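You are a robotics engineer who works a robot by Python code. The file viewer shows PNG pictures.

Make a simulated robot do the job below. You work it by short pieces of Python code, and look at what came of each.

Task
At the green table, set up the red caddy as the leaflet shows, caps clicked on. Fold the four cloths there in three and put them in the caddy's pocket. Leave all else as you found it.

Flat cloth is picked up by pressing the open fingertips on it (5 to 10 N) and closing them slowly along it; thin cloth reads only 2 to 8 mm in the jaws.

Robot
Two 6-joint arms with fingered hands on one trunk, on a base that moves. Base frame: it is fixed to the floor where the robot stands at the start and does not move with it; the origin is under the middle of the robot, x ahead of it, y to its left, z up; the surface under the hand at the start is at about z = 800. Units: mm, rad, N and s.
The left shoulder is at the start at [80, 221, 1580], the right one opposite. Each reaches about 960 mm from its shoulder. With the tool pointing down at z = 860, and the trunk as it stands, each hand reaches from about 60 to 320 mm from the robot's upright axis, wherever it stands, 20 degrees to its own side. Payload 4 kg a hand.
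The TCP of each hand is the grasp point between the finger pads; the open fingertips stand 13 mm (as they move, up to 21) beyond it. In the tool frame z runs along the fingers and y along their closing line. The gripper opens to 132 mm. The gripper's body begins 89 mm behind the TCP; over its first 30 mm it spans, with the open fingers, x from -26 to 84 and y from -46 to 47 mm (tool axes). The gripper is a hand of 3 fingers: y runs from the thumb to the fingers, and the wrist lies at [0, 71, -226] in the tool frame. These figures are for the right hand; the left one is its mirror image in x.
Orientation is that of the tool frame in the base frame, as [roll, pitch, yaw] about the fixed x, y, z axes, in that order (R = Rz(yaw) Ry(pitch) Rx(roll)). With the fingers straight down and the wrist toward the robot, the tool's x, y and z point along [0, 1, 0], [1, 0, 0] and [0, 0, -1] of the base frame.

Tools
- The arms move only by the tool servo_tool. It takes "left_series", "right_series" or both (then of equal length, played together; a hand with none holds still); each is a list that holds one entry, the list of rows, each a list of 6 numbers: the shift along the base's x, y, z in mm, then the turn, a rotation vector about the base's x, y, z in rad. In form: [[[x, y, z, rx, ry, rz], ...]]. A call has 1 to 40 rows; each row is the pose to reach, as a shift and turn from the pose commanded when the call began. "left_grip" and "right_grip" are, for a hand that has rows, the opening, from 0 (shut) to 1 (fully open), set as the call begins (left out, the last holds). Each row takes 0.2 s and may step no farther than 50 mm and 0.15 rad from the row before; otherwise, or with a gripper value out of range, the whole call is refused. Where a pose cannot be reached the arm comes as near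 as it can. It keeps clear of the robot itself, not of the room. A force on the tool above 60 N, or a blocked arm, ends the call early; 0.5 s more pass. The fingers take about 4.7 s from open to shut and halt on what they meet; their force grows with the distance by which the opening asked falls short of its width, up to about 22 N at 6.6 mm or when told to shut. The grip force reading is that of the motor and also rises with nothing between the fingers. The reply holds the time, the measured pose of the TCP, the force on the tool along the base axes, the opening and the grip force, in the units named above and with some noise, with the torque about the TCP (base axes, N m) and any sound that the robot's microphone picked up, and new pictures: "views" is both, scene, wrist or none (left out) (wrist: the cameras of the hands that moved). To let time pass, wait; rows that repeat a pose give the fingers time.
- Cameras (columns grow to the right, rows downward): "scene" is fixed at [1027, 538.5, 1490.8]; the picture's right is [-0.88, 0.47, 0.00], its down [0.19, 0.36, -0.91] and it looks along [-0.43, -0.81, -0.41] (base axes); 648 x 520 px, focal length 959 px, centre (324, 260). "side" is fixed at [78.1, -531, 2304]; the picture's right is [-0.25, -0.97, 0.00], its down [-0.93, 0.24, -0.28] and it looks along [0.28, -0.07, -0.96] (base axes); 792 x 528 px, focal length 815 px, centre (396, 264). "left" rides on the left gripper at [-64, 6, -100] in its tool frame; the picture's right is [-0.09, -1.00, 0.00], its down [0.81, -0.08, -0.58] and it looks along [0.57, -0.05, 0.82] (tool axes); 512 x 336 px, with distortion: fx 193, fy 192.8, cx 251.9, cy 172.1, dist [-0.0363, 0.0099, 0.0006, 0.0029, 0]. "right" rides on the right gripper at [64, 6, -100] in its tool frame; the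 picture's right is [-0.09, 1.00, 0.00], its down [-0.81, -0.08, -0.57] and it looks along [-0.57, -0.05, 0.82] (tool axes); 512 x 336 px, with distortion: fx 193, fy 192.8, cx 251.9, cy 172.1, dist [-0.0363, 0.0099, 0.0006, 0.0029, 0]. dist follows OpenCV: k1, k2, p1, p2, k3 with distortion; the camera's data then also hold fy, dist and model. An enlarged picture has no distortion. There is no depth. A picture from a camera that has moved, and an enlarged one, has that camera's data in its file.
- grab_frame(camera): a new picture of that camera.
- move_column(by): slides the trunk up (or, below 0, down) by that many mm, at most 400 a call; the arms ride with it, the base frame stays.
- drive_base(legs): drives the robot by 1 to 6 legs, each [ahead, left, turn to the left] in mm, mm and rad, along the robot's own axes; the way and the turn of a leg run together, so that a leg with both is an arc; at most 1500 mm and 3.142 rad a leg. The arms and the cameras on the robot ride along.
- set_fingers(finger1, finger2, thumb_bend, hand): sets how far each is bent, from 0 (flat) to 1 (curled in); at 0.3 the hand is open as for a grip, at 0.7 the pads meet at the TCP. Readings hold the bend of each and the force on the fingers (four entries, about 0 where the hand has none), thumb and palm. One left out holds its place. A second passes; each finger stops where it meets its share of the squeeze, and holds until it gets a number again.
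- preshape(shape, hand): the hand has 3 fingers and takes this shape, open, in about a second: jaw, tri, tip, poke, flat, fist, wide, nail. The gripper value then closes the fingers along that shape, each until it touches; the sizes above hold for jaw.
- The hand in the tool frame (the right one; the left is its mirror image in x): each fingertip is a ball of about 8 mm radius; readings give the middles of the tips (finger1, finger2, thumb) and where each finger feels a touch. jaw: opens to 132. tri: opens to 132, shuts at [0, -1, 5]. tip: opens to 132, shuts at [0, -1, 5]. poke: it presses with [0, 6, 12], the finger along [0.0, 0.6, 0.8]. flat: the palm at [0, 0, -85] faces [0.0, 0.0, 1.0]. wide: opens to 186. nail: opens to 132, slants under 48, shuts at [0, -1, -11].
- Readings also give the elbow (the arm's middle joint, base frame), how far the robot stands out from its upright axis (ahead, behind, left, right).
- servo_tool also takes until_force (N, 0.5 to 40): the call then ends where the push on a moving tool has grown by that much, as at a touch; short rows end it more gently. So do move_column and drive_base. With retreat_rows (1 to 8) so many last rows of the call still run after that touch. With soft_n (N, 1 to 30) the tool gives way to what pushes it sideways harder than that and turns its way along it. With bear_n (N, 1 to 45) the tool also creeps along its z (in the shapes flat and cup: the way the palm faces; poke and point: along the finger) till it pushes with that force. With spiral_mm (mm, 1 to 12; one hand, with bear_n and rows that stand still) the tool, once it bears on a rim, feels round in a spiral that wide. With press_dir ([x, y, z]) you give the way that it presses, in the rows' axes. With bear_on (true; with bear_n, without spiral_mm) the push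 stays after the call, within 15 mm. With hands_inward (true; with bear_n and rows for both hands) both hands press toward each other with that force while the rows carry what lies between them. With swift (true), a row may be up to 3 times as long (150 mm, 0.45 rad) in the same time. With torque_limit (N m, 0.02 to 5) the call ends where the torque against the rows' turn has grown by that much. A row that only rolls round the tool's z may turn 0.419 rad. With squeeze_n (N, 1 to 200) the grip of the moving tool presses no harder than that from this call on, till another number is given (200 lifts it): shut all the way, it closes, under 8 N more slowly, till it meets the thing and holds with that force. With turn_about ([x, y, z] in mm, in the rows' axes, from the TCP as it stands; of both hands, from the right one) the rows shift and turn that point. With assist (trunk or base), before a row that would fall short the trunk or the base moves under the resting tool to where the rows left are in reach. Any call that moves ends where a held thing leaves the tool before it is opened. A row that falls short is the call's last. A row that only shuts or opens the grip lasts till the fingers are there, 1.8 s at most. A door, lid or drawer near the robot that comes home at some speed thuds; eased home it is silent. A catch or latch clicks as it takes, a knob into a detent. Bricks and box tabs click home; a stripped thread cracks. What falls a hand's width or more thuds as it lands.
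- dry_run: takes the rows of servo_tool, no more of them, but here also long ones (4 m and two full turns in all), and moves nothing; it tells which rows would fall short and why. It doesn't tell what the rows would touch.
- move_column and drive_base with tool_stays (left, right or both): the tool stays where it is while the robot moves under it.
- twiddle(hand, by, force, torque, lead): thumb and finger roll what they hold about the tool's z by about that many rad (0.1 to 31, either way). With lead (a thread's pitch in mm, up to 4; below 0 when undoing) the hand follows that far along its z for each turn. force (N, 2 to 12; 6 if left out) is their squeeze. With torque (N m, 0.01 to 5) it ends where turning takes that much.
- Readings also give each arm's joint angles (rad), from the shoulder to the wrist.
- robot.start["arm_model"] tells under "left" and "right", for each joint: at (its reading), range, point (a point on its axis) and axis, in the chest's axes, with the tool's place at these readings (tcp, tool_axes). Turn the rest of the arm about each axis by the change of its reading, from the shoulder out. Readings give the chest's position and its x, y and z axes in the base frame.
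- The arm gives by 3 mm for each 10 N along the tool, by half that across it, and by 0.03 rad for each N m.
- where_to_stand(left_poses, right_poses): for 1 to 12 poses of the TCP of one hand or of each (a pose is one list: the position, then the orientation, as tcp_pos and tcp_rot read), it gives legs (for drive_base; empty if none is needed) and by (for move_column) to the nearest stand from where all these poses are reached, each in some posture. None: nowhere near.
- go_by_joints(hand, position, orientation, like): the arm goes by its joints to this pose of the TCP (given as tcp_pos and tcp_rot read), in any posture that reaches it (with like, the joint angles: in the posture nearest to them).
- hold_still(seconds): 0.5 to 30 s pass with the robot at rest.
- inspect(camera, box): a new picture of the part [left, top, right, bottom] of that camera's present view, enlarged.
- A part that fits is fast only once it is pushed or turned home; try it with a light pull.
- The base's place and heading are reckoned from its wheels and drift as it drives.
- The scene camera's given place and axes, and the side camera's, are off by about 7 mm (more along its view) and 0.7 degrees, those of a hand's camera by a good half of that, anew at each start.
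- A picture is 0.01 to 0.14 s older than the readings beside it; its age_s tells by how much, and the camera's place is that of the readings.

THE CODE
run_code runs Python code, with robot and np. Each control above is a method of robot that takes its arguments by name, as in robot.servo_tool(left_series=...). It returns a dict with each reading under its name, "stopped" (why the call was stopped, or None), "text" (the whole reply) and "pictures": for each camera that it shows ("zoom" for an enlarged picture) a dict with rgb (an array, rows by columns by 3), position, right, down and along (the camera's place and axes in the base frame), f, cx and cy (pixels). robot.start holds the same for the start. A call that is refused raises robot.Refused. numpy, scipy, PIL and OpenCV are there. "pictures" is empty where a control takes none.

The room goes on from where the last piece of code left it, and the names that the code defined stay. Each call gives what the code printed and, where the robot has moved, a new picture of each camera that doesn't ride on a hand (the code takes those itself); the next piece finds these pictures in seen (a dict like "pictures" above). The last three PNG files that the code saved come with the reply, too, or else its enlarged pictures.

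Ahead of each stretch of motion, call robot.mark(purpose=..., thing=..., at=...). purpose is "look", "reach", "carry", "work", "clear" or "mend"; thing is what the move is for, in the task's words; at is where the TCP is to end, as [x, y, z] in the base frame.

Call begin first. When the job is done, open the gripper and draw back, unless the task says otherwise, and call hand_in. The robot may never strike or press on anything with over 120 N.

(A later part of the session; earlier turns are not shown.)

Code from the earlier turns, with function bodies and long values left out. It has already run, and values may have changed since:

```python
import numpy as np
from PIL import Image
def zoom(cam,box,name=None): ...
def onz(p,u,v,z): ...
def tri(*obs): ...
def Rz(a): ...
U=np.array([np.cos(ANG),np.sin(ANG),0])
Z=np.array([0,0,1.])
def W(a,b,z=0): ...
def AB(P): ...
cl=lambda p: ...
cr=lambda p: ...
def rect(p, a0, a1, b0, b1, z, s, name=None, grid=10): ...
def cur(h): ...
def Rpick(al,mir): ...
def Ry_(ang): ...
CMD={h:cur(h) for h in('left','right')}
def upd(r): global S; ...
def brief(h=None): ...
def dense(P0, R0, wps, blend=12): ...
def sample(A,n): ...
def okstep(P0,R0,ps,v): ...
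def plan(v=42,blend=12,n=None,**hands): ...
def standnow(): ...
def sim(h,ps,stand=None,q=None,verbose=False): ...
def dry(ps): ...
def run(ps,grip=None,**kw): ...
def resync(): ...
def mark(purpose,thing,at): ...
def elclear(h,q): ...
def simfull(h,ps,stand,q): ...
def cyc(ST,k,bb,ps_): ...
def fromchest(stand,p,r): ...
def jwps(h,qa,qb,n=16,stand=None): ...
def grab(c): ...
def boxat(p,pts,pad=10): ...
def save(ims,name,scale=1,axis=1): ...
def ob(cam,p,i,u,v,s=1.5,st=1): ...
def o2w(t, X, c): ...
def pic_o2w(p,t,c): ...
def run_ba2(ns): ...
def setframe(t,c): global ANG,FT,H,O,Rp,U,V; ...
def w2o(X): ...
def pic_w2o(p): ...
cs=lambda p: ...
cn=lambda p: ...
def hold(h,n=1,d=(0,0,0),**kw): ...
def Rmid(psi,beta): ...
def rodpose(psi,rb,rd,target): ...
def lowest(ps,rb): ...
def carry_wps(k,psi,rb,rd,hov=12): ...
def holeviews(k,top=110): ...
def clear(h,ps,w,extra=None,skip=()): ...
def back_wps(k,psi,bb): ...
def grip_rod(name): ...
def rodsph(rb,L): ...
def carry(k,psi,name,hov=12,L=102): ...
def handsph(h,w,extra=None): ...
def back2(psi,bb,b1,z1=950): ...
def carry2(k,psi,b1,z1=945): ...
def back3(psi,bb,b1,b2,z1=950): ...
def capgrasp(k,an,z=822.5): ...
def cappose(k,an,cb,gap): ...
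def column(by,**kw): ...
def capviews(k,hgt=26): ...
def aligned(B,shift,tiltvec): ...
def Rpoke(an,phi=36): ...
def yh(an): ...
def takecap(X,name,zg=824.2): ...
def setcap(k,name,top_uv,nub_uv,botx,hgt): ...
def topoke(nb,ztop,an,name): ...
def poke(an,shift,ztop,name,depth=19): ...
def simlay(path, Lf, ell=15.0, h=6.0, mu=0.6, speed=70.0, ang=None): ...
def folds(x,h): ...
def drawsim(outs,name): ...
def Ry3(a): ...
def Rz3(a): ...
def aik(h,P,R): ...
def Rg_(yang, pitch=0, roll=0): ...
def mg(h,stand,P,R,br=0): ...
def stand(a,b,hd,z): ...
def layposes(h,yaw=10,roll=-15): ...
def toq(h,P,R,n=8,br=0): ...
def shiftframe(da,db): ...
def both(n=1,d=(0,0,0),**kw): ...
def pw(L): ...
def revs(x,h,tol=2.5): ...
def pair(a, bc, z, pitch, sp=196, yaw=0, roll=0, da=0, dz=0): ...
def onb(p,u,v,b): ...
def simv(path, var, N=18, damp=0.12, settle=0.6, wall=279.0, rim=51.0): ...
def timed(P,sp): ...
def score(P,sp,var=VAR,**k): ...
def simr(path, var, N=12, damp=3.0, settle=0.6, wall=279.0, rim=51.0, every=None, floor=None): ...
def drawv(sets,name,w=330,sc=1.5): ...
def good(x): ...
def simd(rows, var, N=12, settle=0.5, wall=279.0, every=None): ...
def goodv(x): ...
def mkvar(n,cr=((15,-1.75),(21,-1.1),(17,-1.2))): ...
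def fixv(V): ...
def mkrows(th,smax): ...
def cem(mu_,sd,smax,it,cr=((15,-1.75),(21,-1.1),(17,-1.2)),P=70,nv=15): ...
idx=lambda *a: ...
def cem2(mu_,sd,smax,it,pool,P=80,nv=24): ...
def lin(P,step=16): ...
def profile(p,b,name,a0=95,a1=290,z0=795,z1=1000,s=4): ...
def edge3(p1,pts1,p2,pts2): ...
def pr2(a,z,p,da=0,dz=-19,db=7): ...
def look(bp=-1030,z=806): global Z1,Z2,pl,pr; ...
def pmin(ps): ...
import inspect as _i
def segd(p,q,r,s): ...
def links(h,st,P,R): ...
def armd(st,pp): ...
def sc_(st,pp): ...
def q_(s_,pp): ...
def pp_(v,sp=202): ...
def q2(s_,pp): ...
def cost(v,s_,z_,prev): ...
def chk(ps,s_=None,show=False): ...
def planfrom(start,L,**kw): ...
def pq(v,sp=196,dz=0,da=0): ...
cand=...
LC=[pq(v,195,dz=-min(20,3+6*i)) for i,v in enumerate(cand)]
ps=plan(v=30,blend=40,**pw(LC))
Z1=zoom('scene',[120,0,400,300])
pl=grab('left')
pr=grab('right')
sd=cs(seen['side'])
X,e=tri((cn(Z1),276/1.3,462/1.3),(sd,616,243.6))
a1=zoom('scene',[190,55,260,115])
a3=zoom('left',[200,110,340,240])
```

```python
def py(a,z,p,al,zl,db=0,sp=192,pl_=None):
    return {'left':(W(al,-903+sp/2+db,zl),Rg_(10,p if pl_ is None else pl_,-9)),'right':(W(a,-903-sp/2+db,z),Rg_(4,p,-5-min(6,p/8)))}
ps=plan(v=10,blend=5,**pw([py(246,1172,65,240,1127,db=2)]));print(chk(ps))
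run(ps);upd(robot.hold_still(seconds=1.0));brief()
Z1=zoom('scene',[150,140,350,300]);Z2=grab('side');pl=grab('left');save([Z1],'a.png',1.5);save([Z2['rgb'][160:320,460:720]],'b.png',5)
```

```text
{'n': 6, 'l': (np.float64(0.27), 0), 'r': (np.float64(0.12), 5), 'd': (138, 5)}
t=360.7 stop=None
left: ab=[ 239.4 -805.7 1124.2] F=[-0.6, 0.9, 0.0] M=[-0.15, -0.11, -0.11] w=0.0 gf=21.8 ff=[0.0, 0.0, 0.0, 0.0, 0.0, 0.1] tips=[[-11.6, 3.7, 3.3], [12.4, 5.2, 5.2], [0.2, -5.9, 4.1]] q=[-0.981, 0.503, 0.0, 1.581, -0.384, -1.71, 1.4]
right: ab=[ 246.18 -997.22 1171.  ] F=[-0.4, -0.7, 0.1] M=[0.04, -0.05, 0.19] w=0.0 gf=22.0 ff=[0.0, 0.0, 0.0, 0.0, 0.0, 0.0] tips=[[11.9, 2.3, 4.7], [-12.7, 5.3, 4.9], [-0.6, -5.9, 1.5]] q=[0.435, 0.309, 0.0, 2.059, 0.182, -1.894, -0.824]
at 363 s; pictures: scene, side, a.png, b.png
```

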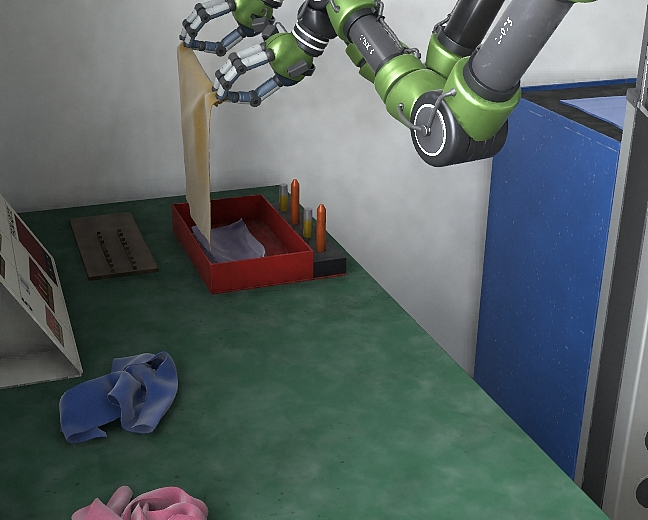

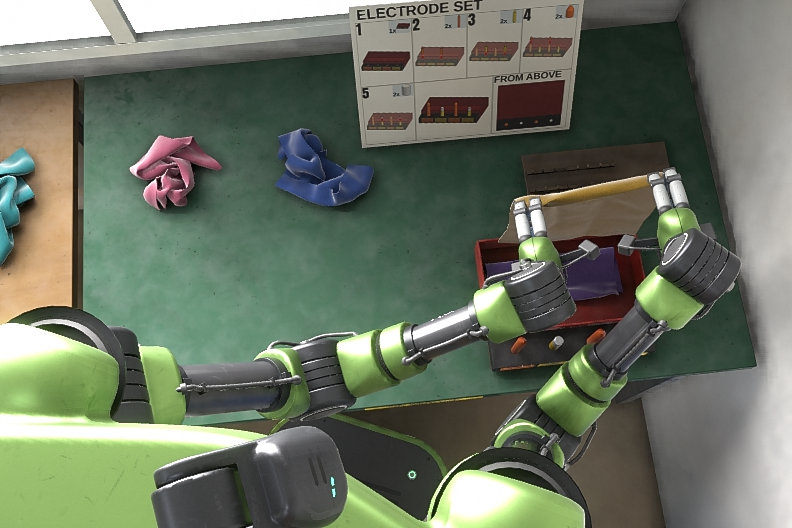

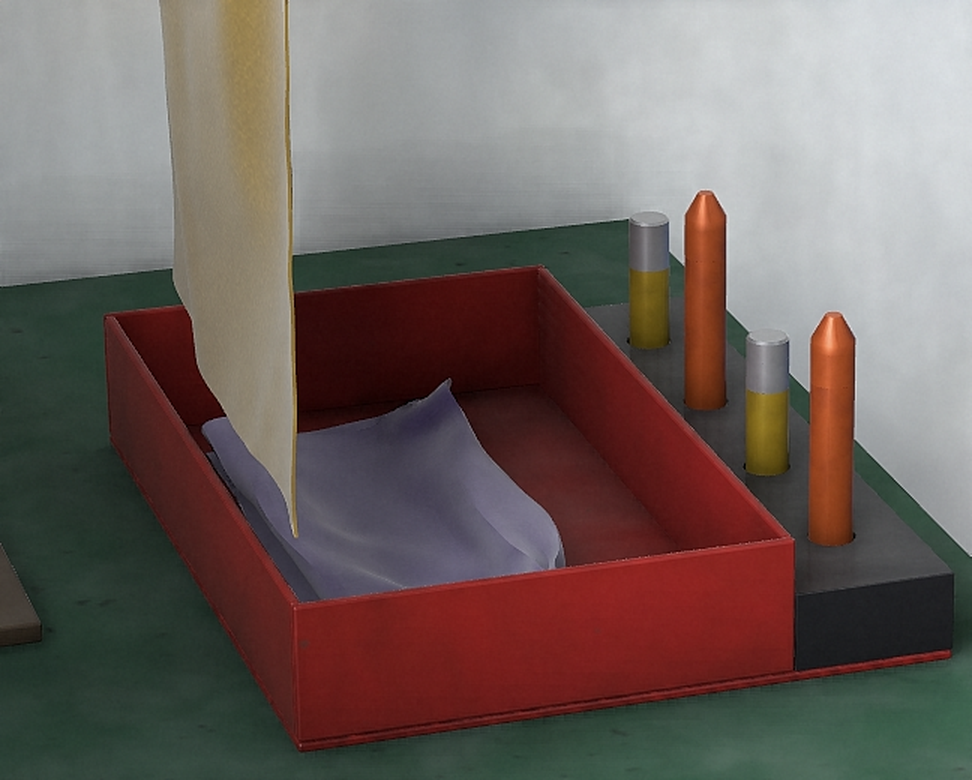

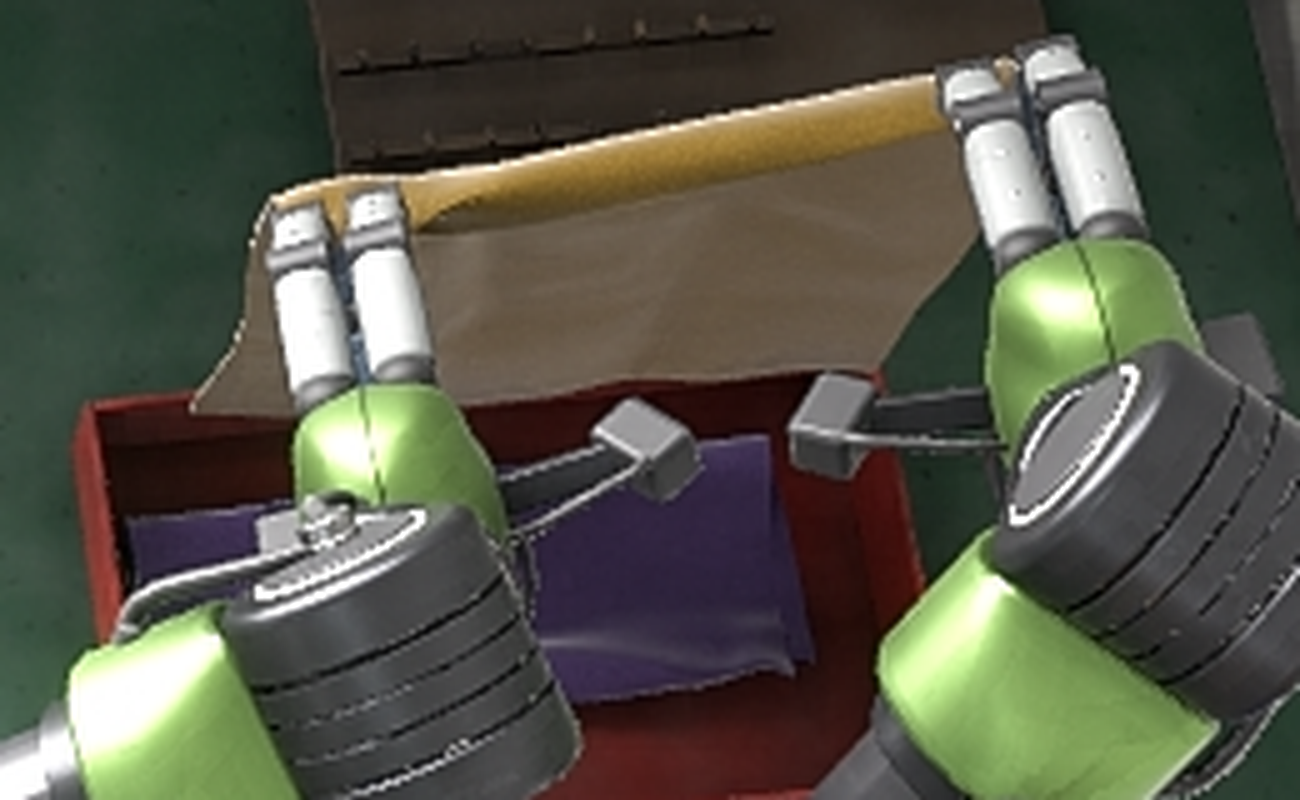

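```python
resync()
sd=cs(Z2)
for (u,v),(u2,v2) in (((297,540),(190,413)),((173,285),(885,372))):
    X,e=tri((cn(Z1),u/1.5,v/1.5),(sd,460+u2/5,160+v2/5));print(AB(X),e)
for u2,v2 in ((450,408),(650,383),(780,372)): print(AB(onz(sd,460+u2/5,160+v2/5,868)))
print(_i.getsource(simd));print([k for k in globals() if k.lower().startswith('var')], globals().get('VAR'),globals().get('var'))
```

```text
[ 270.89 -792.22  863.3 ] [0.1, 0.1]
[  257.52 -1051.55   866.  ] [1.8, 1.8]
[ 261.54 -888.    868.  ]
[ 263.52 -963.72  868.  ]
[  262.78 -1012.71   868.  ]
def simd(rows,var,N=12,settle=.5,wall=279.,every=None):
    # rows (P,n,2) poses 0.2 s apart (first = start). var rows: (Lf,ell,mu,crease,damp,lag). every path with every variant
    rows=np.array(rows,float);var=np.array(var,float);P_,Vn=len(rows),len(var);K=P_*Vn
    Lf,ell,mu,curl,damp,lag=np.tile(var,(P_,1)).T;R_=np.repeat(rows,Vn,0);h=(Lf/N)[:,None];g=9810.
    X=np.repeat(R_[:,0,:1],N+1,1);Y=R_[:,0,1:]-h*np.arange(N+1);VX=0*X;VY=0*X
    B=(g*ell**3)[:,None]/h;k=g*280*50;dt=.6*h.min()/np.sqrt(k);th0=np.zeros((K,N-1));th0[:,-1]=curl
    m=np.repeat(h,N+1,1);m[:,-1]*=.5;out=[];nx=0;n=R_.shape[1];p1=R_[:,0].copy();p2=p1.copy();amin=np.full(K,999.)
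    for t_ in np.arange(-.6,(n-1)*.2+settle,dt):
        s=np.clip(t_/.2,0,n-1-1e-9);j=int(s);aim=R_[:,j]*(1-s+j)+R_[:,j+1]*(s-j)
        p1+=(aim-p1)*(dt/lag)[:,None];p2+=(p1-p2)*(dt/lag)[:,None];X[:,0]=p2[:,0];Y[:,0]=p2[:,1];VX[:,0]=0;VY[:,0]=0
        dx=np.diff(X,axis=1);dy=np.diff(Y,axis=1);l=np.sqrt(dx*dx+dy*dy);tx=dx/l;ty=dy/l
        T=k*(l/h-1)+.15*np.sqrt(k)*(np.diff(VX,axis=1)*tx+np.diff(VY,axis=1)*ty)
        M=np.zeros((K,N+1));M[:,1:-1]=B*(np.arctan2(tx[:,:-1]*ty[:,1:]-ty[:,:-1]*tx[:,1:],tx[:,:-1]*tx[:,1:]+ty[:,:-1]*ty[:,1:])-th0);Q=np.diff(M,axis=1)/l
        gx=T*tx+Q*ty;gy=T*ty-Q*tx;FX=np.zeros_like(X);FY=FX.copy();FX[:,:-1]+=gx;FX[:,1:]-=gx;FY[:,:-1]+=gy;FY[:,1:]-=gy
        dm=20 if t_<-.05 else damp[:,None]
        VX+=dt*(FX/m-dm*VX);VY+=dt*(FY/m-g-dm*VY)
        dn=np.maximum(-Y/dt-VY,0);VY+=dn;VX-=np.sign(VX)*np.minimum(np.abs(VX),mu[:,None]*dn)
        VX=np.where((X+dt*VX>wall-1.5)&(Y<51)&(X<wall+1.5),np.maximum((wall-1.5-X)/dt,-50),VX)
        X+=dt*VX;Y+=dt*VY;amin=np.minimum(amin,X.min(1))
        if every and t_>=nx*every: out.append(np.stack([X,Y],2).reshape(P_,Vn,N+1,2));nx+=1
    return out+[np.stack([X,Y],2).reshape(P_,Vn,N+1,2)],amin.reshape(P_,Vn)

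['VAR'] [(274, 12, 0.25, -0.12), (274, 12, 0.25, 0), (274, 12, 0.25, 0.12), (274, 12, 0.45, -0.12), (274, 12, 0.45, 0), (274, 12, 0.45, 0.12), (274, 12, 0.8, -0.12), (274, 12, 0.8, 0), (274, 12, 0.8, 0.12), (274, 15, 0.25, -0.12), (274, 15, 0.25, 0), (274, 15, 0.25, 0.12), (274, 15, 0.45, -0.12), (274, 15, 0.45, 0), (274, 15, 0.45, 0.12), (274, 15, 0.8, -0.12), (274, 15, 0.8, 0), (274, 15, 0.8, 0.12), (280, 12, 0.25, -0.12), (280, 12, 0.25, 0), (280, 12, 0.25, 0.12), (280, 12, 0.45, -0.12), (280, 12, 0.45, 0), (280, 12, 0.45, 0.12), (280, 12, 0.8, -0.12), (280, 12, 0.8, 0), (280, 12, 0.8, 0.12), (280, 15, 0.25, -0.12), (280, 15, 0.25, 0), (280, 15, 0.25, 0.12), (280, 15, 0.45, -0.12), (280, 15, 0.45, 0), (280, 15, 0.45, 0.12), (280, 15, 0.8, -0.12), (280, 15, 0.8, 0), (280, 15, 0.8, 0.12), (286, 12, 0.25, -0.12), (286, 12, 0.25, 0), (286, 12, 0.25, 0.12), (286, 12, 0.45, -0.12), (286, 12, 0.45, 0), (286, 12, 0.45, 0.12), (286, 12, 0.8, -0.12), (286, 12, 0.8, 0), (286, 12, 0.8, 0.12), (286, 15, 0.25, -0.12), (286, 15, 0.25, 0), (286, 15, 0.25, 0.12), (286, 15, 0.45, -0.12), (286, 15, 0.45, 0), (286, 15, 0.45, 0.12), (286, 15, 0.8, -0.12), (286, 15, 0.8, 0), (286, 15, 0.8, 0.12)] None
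at 363 s; pictures: none, as the robot has not moved
```

```python
def ev(rows,Lf):
    var=[(Lf,e,m,c,3.,.1) for e in (12,15) for m in (.3,.7) for c in (-.12,0,.12)]
    o,am=simd(rows,var);F=o[-1]
    for r,f in zip(rows,F):
        tuck=(f[:,-1,0]<f[:,-2,0]).mean();print(np.array(r)[:,0],np.array(r)[:,1],'edge %.0f..%.0f'%(f[:,-1,0].min(),f[:,-1,0].max()),'bend %.0f..%.0f'%(f[:,:,0].min(1).min(),f[:,:,0].min(1).max()),'tuck',tuck)
ev([[(264,298),(177,284),(191,220),(193,191)]],280)
for Lf in (305,261):
    ev([[(271,Lf+h0),(271-dx,Lf+h0-d1),(271-dx+bk,Lf+h0-d1-d2),(271-dx+bk+3,Lf-98)] for h0,dx,d1,d2,bk in ((18,87,14,64,14),(18,80,14,64,14),(18,75,20,64,10),(14,80,20,64,14),(14,70,20,64,5),(18,87,25,64,22),(10,80,14,64,16))],Lf)
```

```text
[264 177 191 193] [298 284 220 191] edge 236..245 bend 146..153 tuck 0.0
[271 184 198 201] [323 309 245 207] edge 244..254 bend 147..173 tuck 0.0
[271 191 205 208] [323 309 245 207] edge 246..257 bend 153..199 tuck 0.0
[271 196 206 209] [323 303 239 207] edge 255..267 bend 158..206 tuck 0.0
[271 191 205 208] [319 299 235 207] edge 254..264 bend 160..188 tuck 0.0
[271 201 206 209] [319 299 235 207] edge 261..276 bend 161..176 tuck 0.0
[271 184 206 209] [323 298 234 207] edge 245..267 bend 162..176 tuck 0.0
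[271 191 207 210] [315 301 237 207] edge 257..265 bend 160..189 tuck 0.0
[271 184 198 201] [279 265 201 163] edge 243..250 bend 156..163 tuck 0.0
[271 191 205 208] [279 265 201 163] edge 248..255 bend 161..168 tuck 0.0
[271 196 206 209] [279 259 195 163] edge 249..260 bend 162..189 tuck 0.0
[271 191 205 208] [275 255 191 163] edge 249..260 bend 165..191 tuck 0.0
[271 201 206 209] [275 255 191 163] edge 256..269 bend 169..182 tuck 0.0
[271 184 206 209] [279 254 190 163] edge 247..255 bend 161..186 tuck 0.0
[271 191 207 210] [271 257 193 163] edge 243..260 bend 156..186 tuck 0.0
at 363 s; pictures: none, as the robot has not moved
```

```python
ST=py(254,1136,65,243,1093,db=14)
SW=[py(176,1118,62,166,1075,db=14),py(184,1054,56,175,1011,db=14),py(187,1020,50,178,977,db=14)]
ps=plan(v=12,blend=8,**pw([py(250,1168,65,241,1124,db=14),ST]));print(chk(ps))
sw={h:[p[h] for p in SW] for h in CMD};print(chk(sw),[clear(h,sw[h],0) for h in sw])
mark('work','yellow cloth',SW[-1]['right'][0])
run(ps);upd(robot.hold_still(seconds=1.2))
A0=grab('scene');S0=grab('side');save([A0['rgb'][140:300,150:350]],'a.png',5);save([S0['rgb'][160:320,460:720]],'b.png',5);brief()
```

```text
{'n': 5, 'l': (np.float64(0.3), 0), 'r': (np.float64(0.12), 0), 'd': (134, 4)}
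{'n': 3, 'l': (np.float64(0.31), 0), 'r': (np.float64(0.15), 0), 'd': (119, 1)} [{}, {}]
t=366.4 stop=None
left: ab=[ 242.62 -793.1  1093.1 ] F=[-0.4, 1.1, -0.1] M=[-0.17, -0.11, -0.15] w=0.0 gf=21.7 ff=[0.1, 0.0, 0.0, 0.0, 0.1, 0.1] tips=[[-11.6, 3.7, 3.3], [12.4, 5.2, 5.2], [0.2, -5.9, 4.1]] q=[-0.97, 0.442, 0.0, 1.583, -0.379, -1.651, 1.414]
right: ab=[ 253.88 -984.88 1136.2 ] F=[-0.1, -0.9, 0.0] M=[0.06, -0.03, 0.22] w=0.0 gf=21.9 ff=[0.1, 0.0, 0.0, 0.0, 0.0, 0.1] tips=[[11.9, 2.3, 4.7], [-13.4, 5.9, 4.6], [-0.6, -5.9, 1.5]] q=[0.398, 0.243, 0.0, 2.032, 0.154, -1.796, -0.819]
at 368 s; pictures: scene, side, a.png, b.png
```

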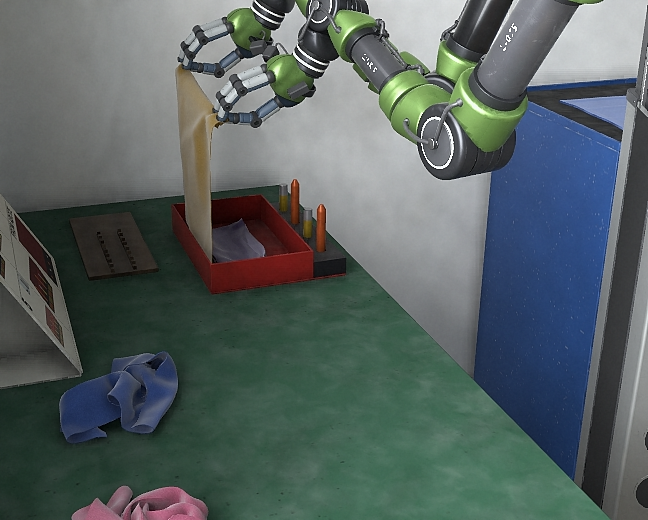

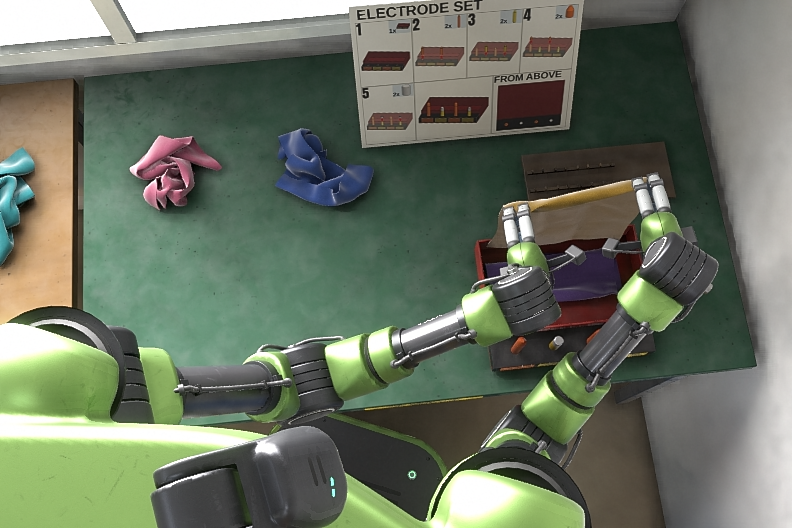

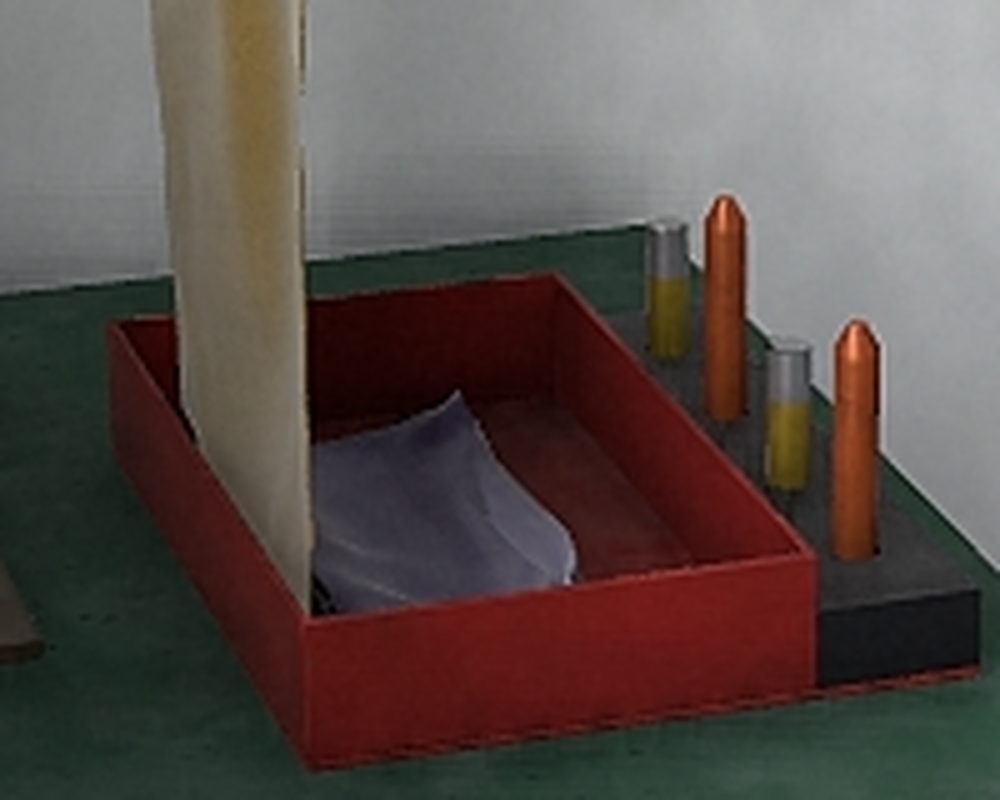

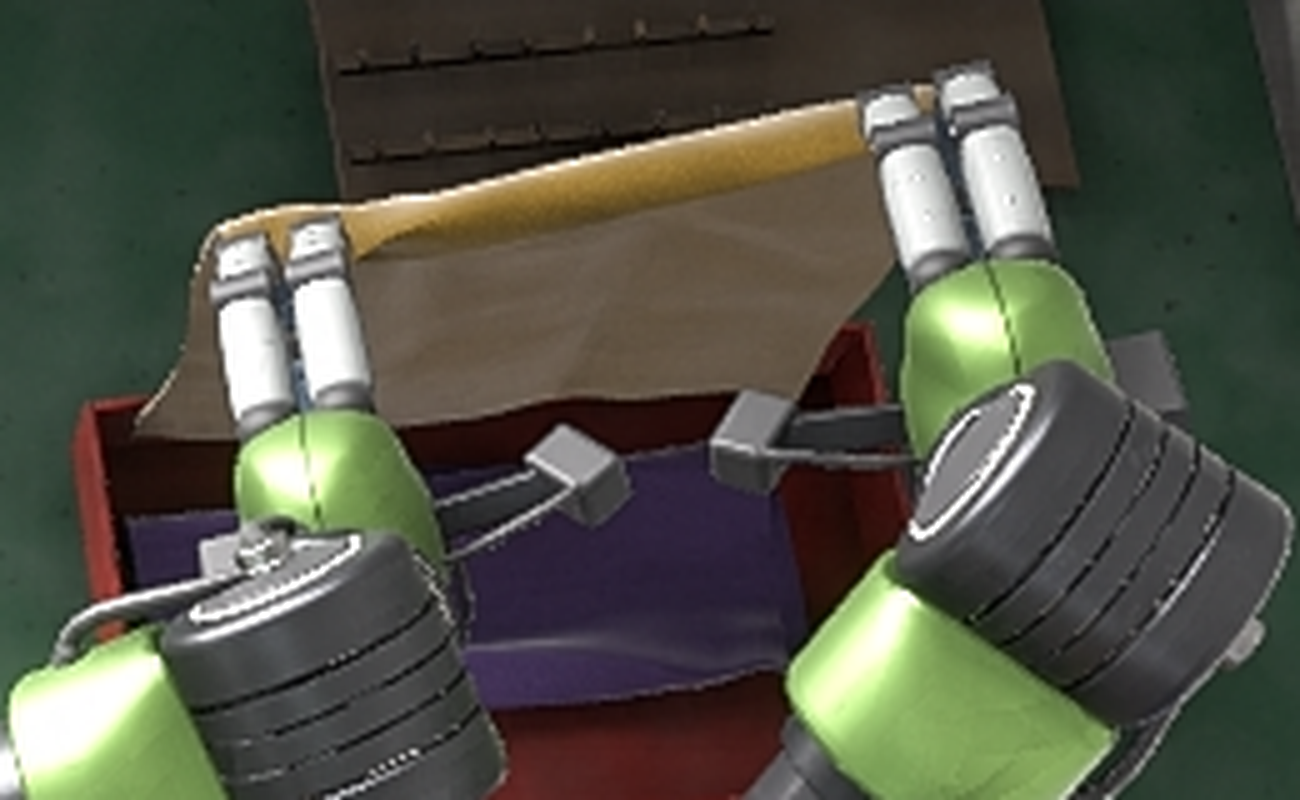

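```python
dp=[round(q2(standnow(),pr2(a_,z_,p_))[2]) for a_,z_,p_ in ((154,1088,62),(169,1024,56),(170,995,50))];print(dp)
for p in SW: p['left']=(p['left'][0],Rz(np.radians(-4))@p['left'][1])
sw={h:[p[h] for p in SW] for h in CMD};c=chk(sw,show=True);print(c)
if c['d'][0]>=min(min(dp),122):
    run(sw,swift=True);brief()
    Z1=zoom('scene',[150,140,350,300]);pl=grab('left');pr=grab('right');profile(cn(Z1),-778,'a.png',z1=1000,s=4);save([pl,pr],'c.png',1.6);save([Z1],'b.png',1.4)
```

```text
[120, 120, 125]
[[  0.32   0.43   0.47]
 [  0.15   0.24   0.24]
 [130.08 128.96 132.88]]
{'n': 3, 'l': (np.float64(0.32), 0), 'r': (np.float64(0.15), 0), 'd': (129, 1)}
t=371.8 stop=None
left: ab=[ 178.53 -792.94  976.9 ] F=[0.6, 1.1, -0.4] M=[-0.21, -0.03, -0.14] w=0.0 gf=22.2 ff=[0.0, 0.1, 0.1, 0.0, 0.1, 0.0] tips=[[-11.6, 3.7, 3.3], [12.4, 5.2, 5.2], [0.2, -5.9, 4.1]] q=[-0.993, 0.342, 0.0, 1.503, -0.112, -1.532, 1.456]
right: ab=[ 187.18 -984.9  1020.3 ] F=[0.2, -0.9, -0.1] M=[0.07, -0.03, 0.12] w=0.0 gf=22.3 ff=[0.0, 0.0, 0.1, 0.0, 0.0, 0.0] tips=[[11.9, 2.3, 4.7], [-13.4, 5.9, 4.6], [-0.6, -5.9, 1.5]] q=[0.422, 0.098, 0.0, 1.972, -0.033, -1.772, -0.904]
at 374 s; pictures: scene, side, a.png, c.png, b.png
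```

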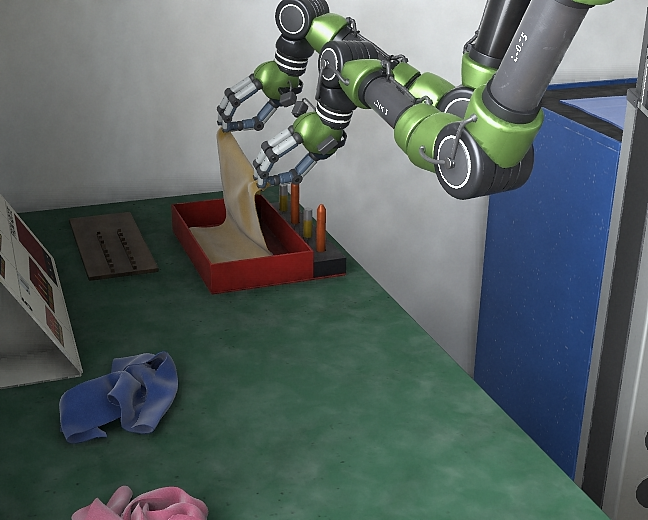

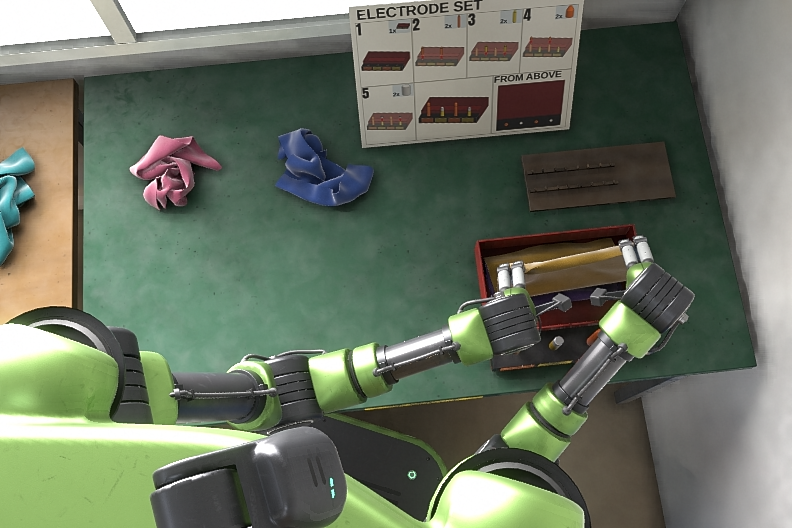

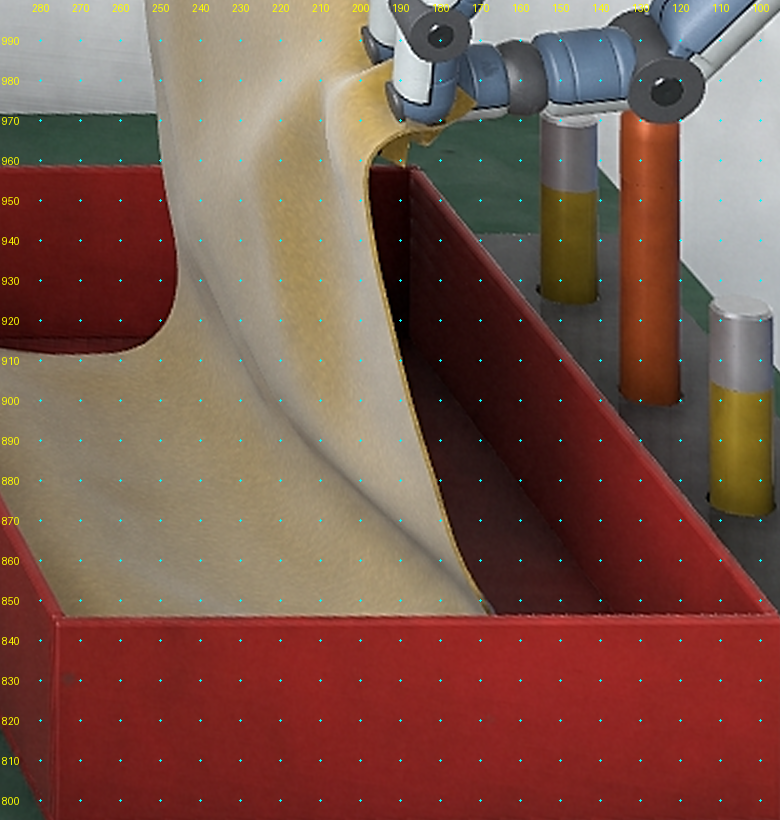

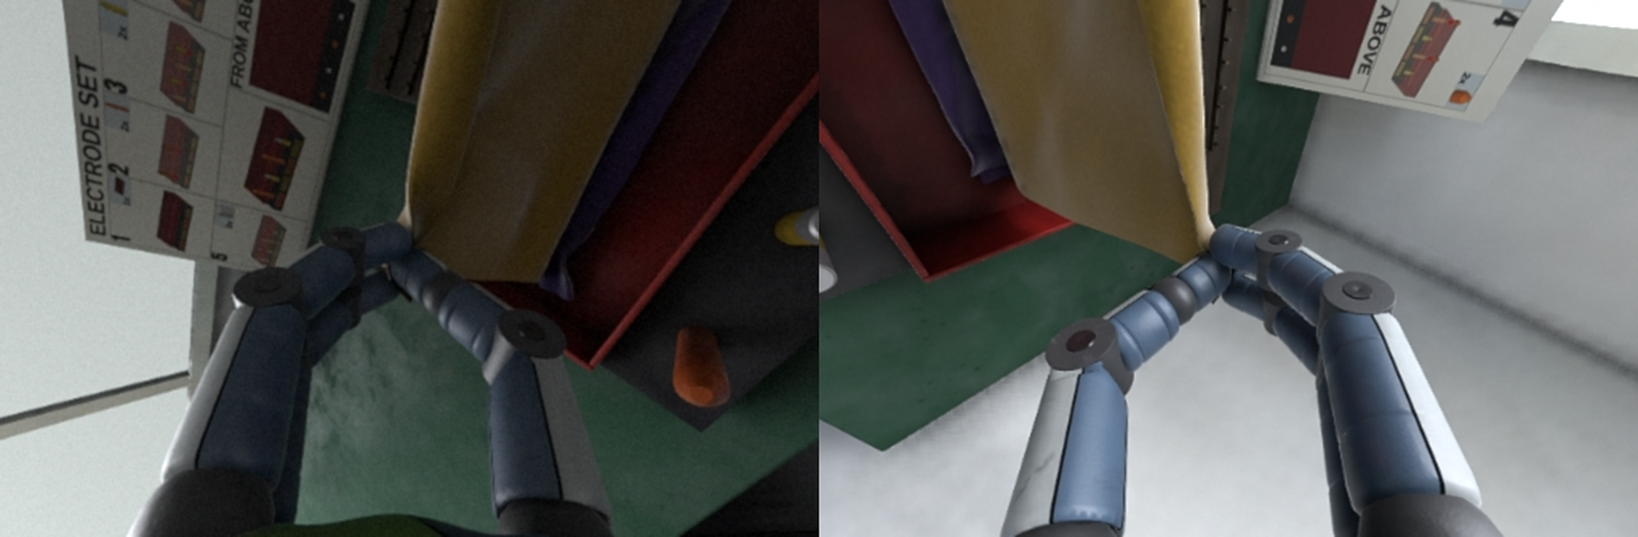

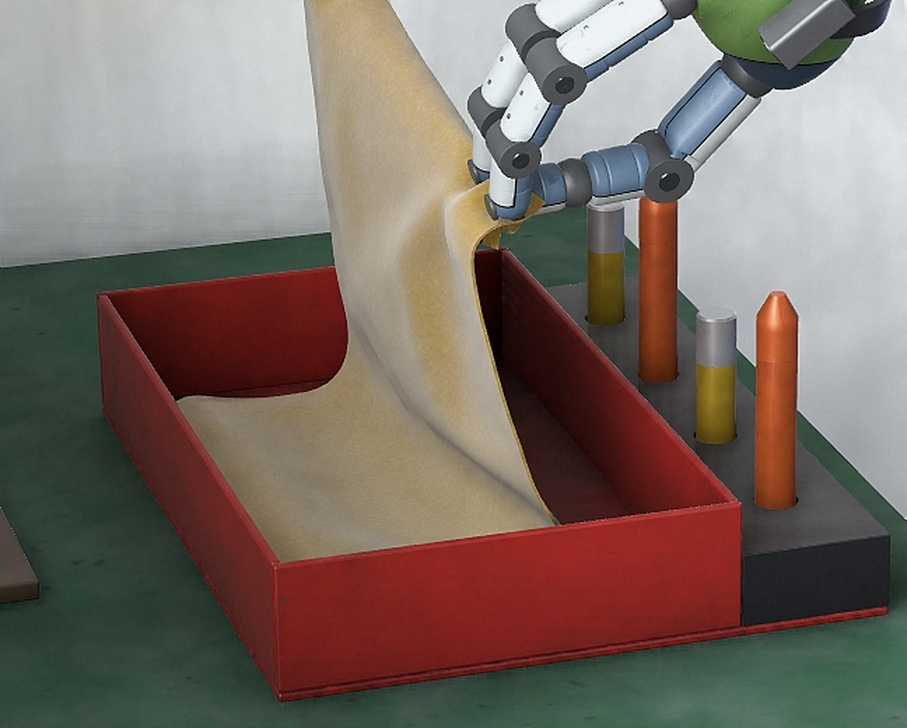

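```python
Z2=zoom('side',[465,180,715,365]);rect(cs(Z2),120,300,-1070,-740,815,4,'b.png',grid=10);profile(cn(Z1),-1030,'a.png',z1=930,s=4)
for z_ in (825,835,845): print(z_,AB(onz(cl(pl),543/1.6,281/1.6,z_)),AB(onz(cr(pr),(1020-819)/1.6,190/1.6,z_)), AB(onz(cl(pl),672/1.6,0,z_)),AB(onz(cr(pr),(945-819)/1.6,0,z_)))
print(tri((cl(pl),543/1.6,281/1.6),(cn(Z1),557/1.4,524/1.4))[1],AB(tri((cl(pl),543/1.6,281/1.6),(cn(Z1),557/1.4,524/1.4))[0]))
```

```text
825 [ 164.55 -781.68  825.  ] [  181.89 -1028.12   825.  ] [ 184.65 -960.36  825.  ] [ 175.92 -917.82  825.  ]
835 [ 162.07 -784.26  835.  ] [  178.88 -1023.     835.  ] [ 181.34 -955.53  835.  ] [ 173.15 -917.17  835.  ]
845 [ 159.6  -786.84  845.  ] [  175.87 -1017.87   845.  ] [ 178.03 -950.69  845.  ] [ 170.38 -916.52  845.  ]
[2.3, 2.3] [ 162.49 -786.89  842.3 ]
at 377 s; pictures: b.png, a.png
```

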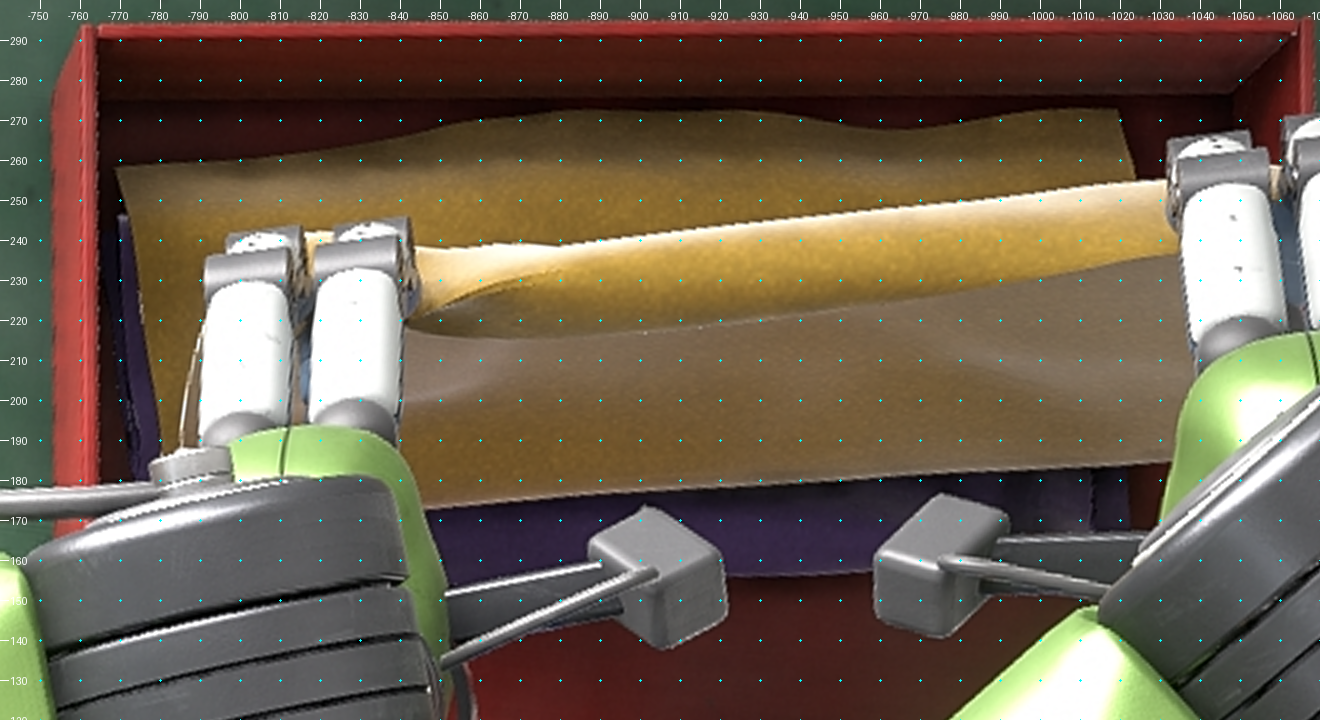

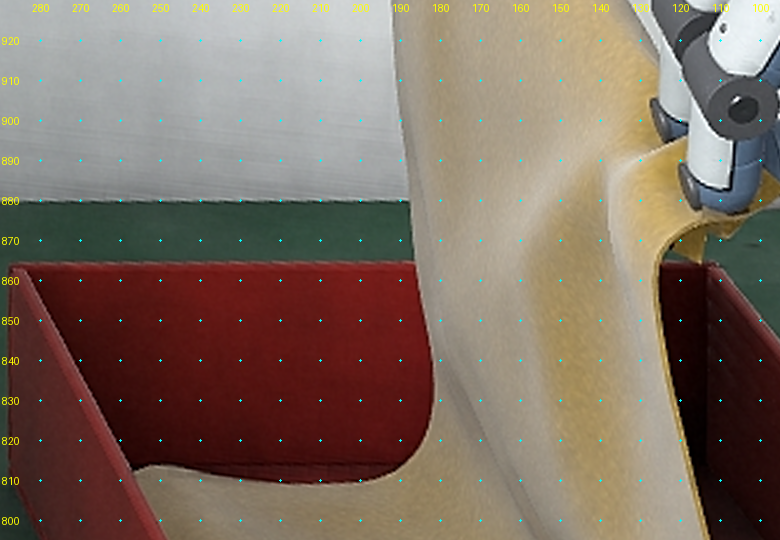

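```python
def py(a,z,p,al,zl,db=14,sp=192,yl=6):
    return {'left':(W(al,-903+sp/2+db,zl),Rg_(yl,p,-9)),'right':(W(a,-903-sp/2+db,z),Rg_(4,p,-5-min(6,p/8)))}
L=[py(186,1002,49,177,968),py(209,981,42,198,950,yl=7),py(268,911,24,254,884,db=12,yl=9)]
ps=plan(v=16,blend=6,**pw(L));print(chk(ps),[clear(h,ps[h],0) for h in ps])
mark('work','yellow cloth',L[-1]['right'][0])
run(ps);brief()
Z1=zoom('scene',[150,140,350,300]);pl=grab('left');pr=grab('right');profile(cn(Z1),-1028,'a.png',z1=930,s=4);save([pl,pr],'c.png',1.6);save([Z1],'b.png',1.4)
```

```text
{'n': 11, 'l': (np.float64(0.45), 1), 'r': (np.float64(0.17), 8), 'd': (124, 1)} [{'wF': (20, 10.75, 28), 'wL': (25, 10.5, 28)}, {}]
t=379.8 stop=None
left: ab=[ 254.01 -794.98  884.1 ] F=[0.1, 2.2, -0.4] M=[-0.38, -0.02, -0.06] w=0.0 gf=22.6 ff=[0.0, 0.0, 0.0, 0.1, 0.0, 0.0] tips=[[-13.0, 3.5, 4.5], [12.4, 5.2, 5.2], [-0.1, -5.0, 3.8]] q=[-0.689, 0.529, 0.0, 1.049, 0.363, -1.477, 1.19]
right: ab=[ 268.28 -985.92  911.4 ] F=[-0.2, -0.2, 0.1] M=[0.02, -0.04, 0.05] w=0.0 gf=21.9 ff=[0.0, 0.1, 0.1, 0.0, 0.0, 0.0] tips=[[11.9, 2.3, 4.7], [-13.4, 5.9, 4.6], [-0.2, -5.3, 1.9]] q=[0.182, 0.435, 0.0, 1.286, -0.318, -1.841, -0.693]
at 382 s; pictures: scene, side, a.png, c.png, b.png
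```

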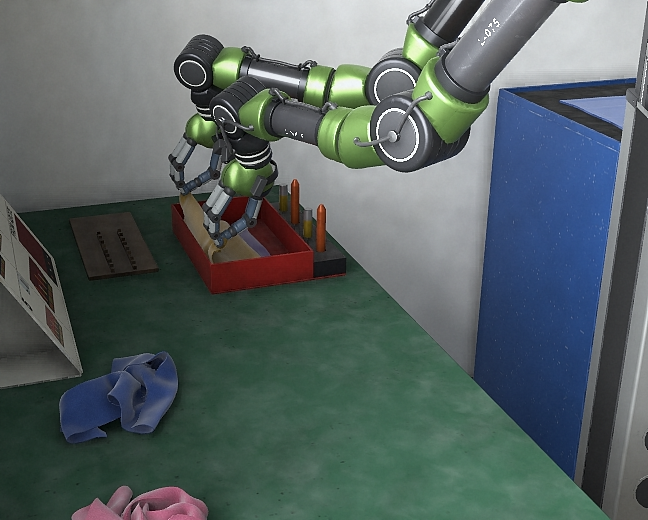

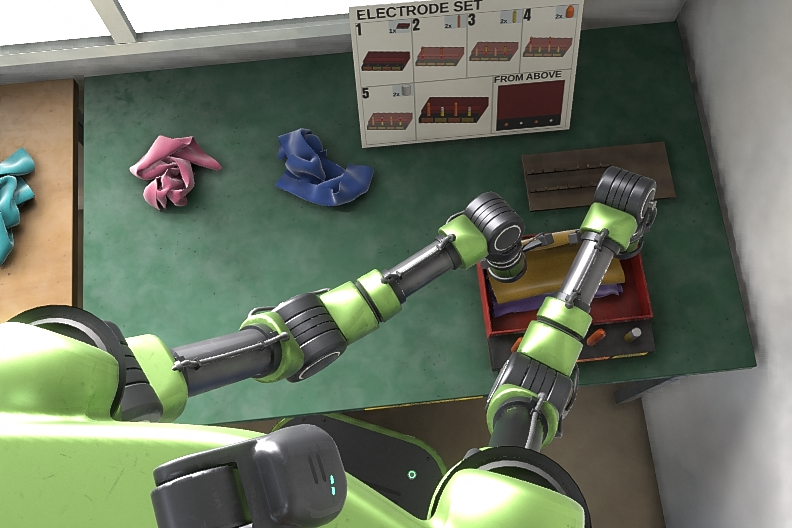

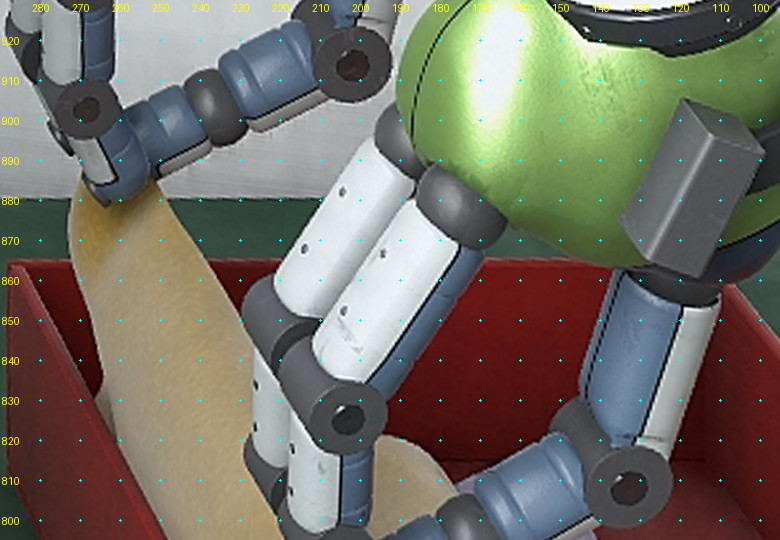

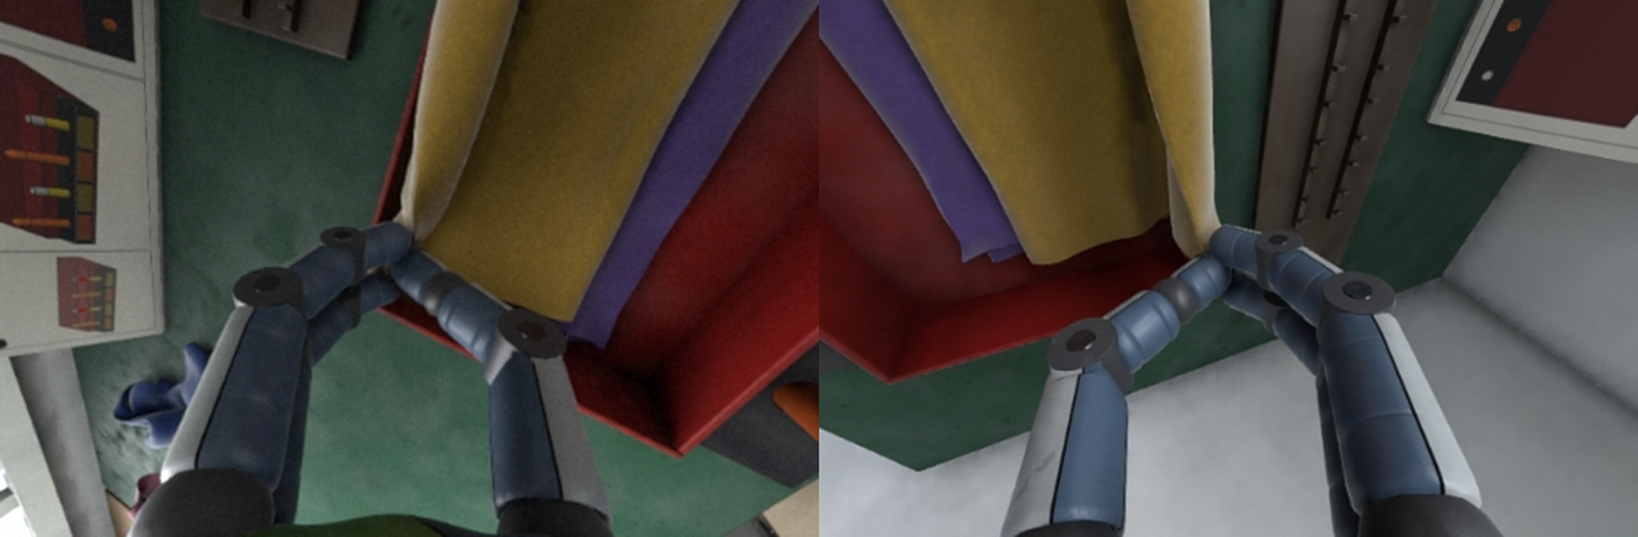

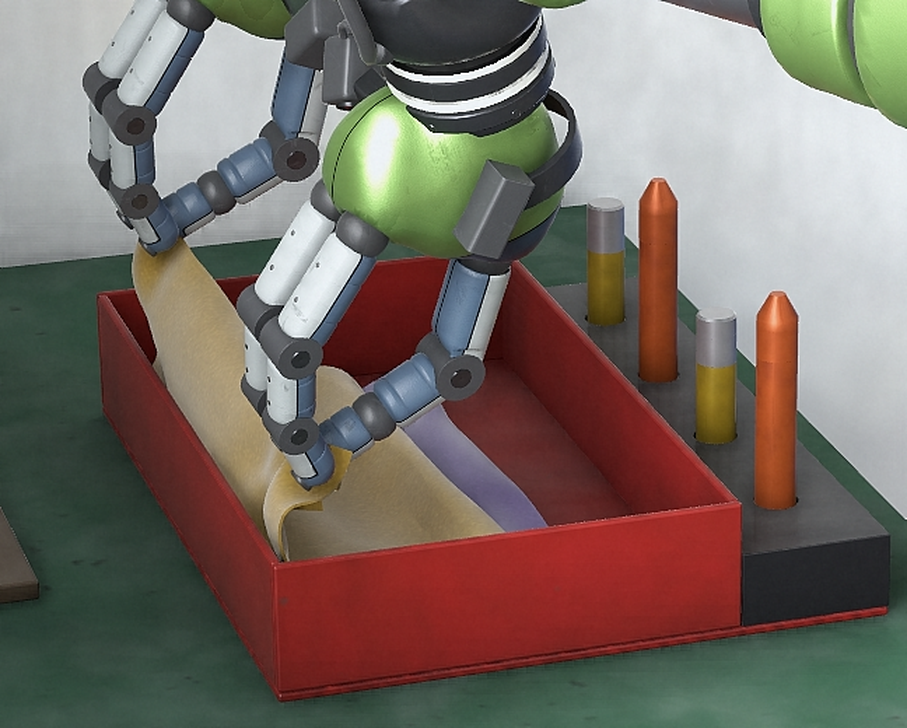

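```python
rect(cl(pl),130,300,-920,-740,825,4,'a.png',10);rect(cr(pr),130,300,-1070,-890,820,4,'b.png',10);save([np.array(Image.open('a.png')),np.array(Image.open('b.png'))],'a.png')
rect(cs(seen['side']),120,300,-1070,-740,825,4,'b.png',grid=10);profile(cn(Z1),-772,'c.png',z1=930,s=4)
```

```text
at 382 s; pictures: a.png, b.png, c.png
```

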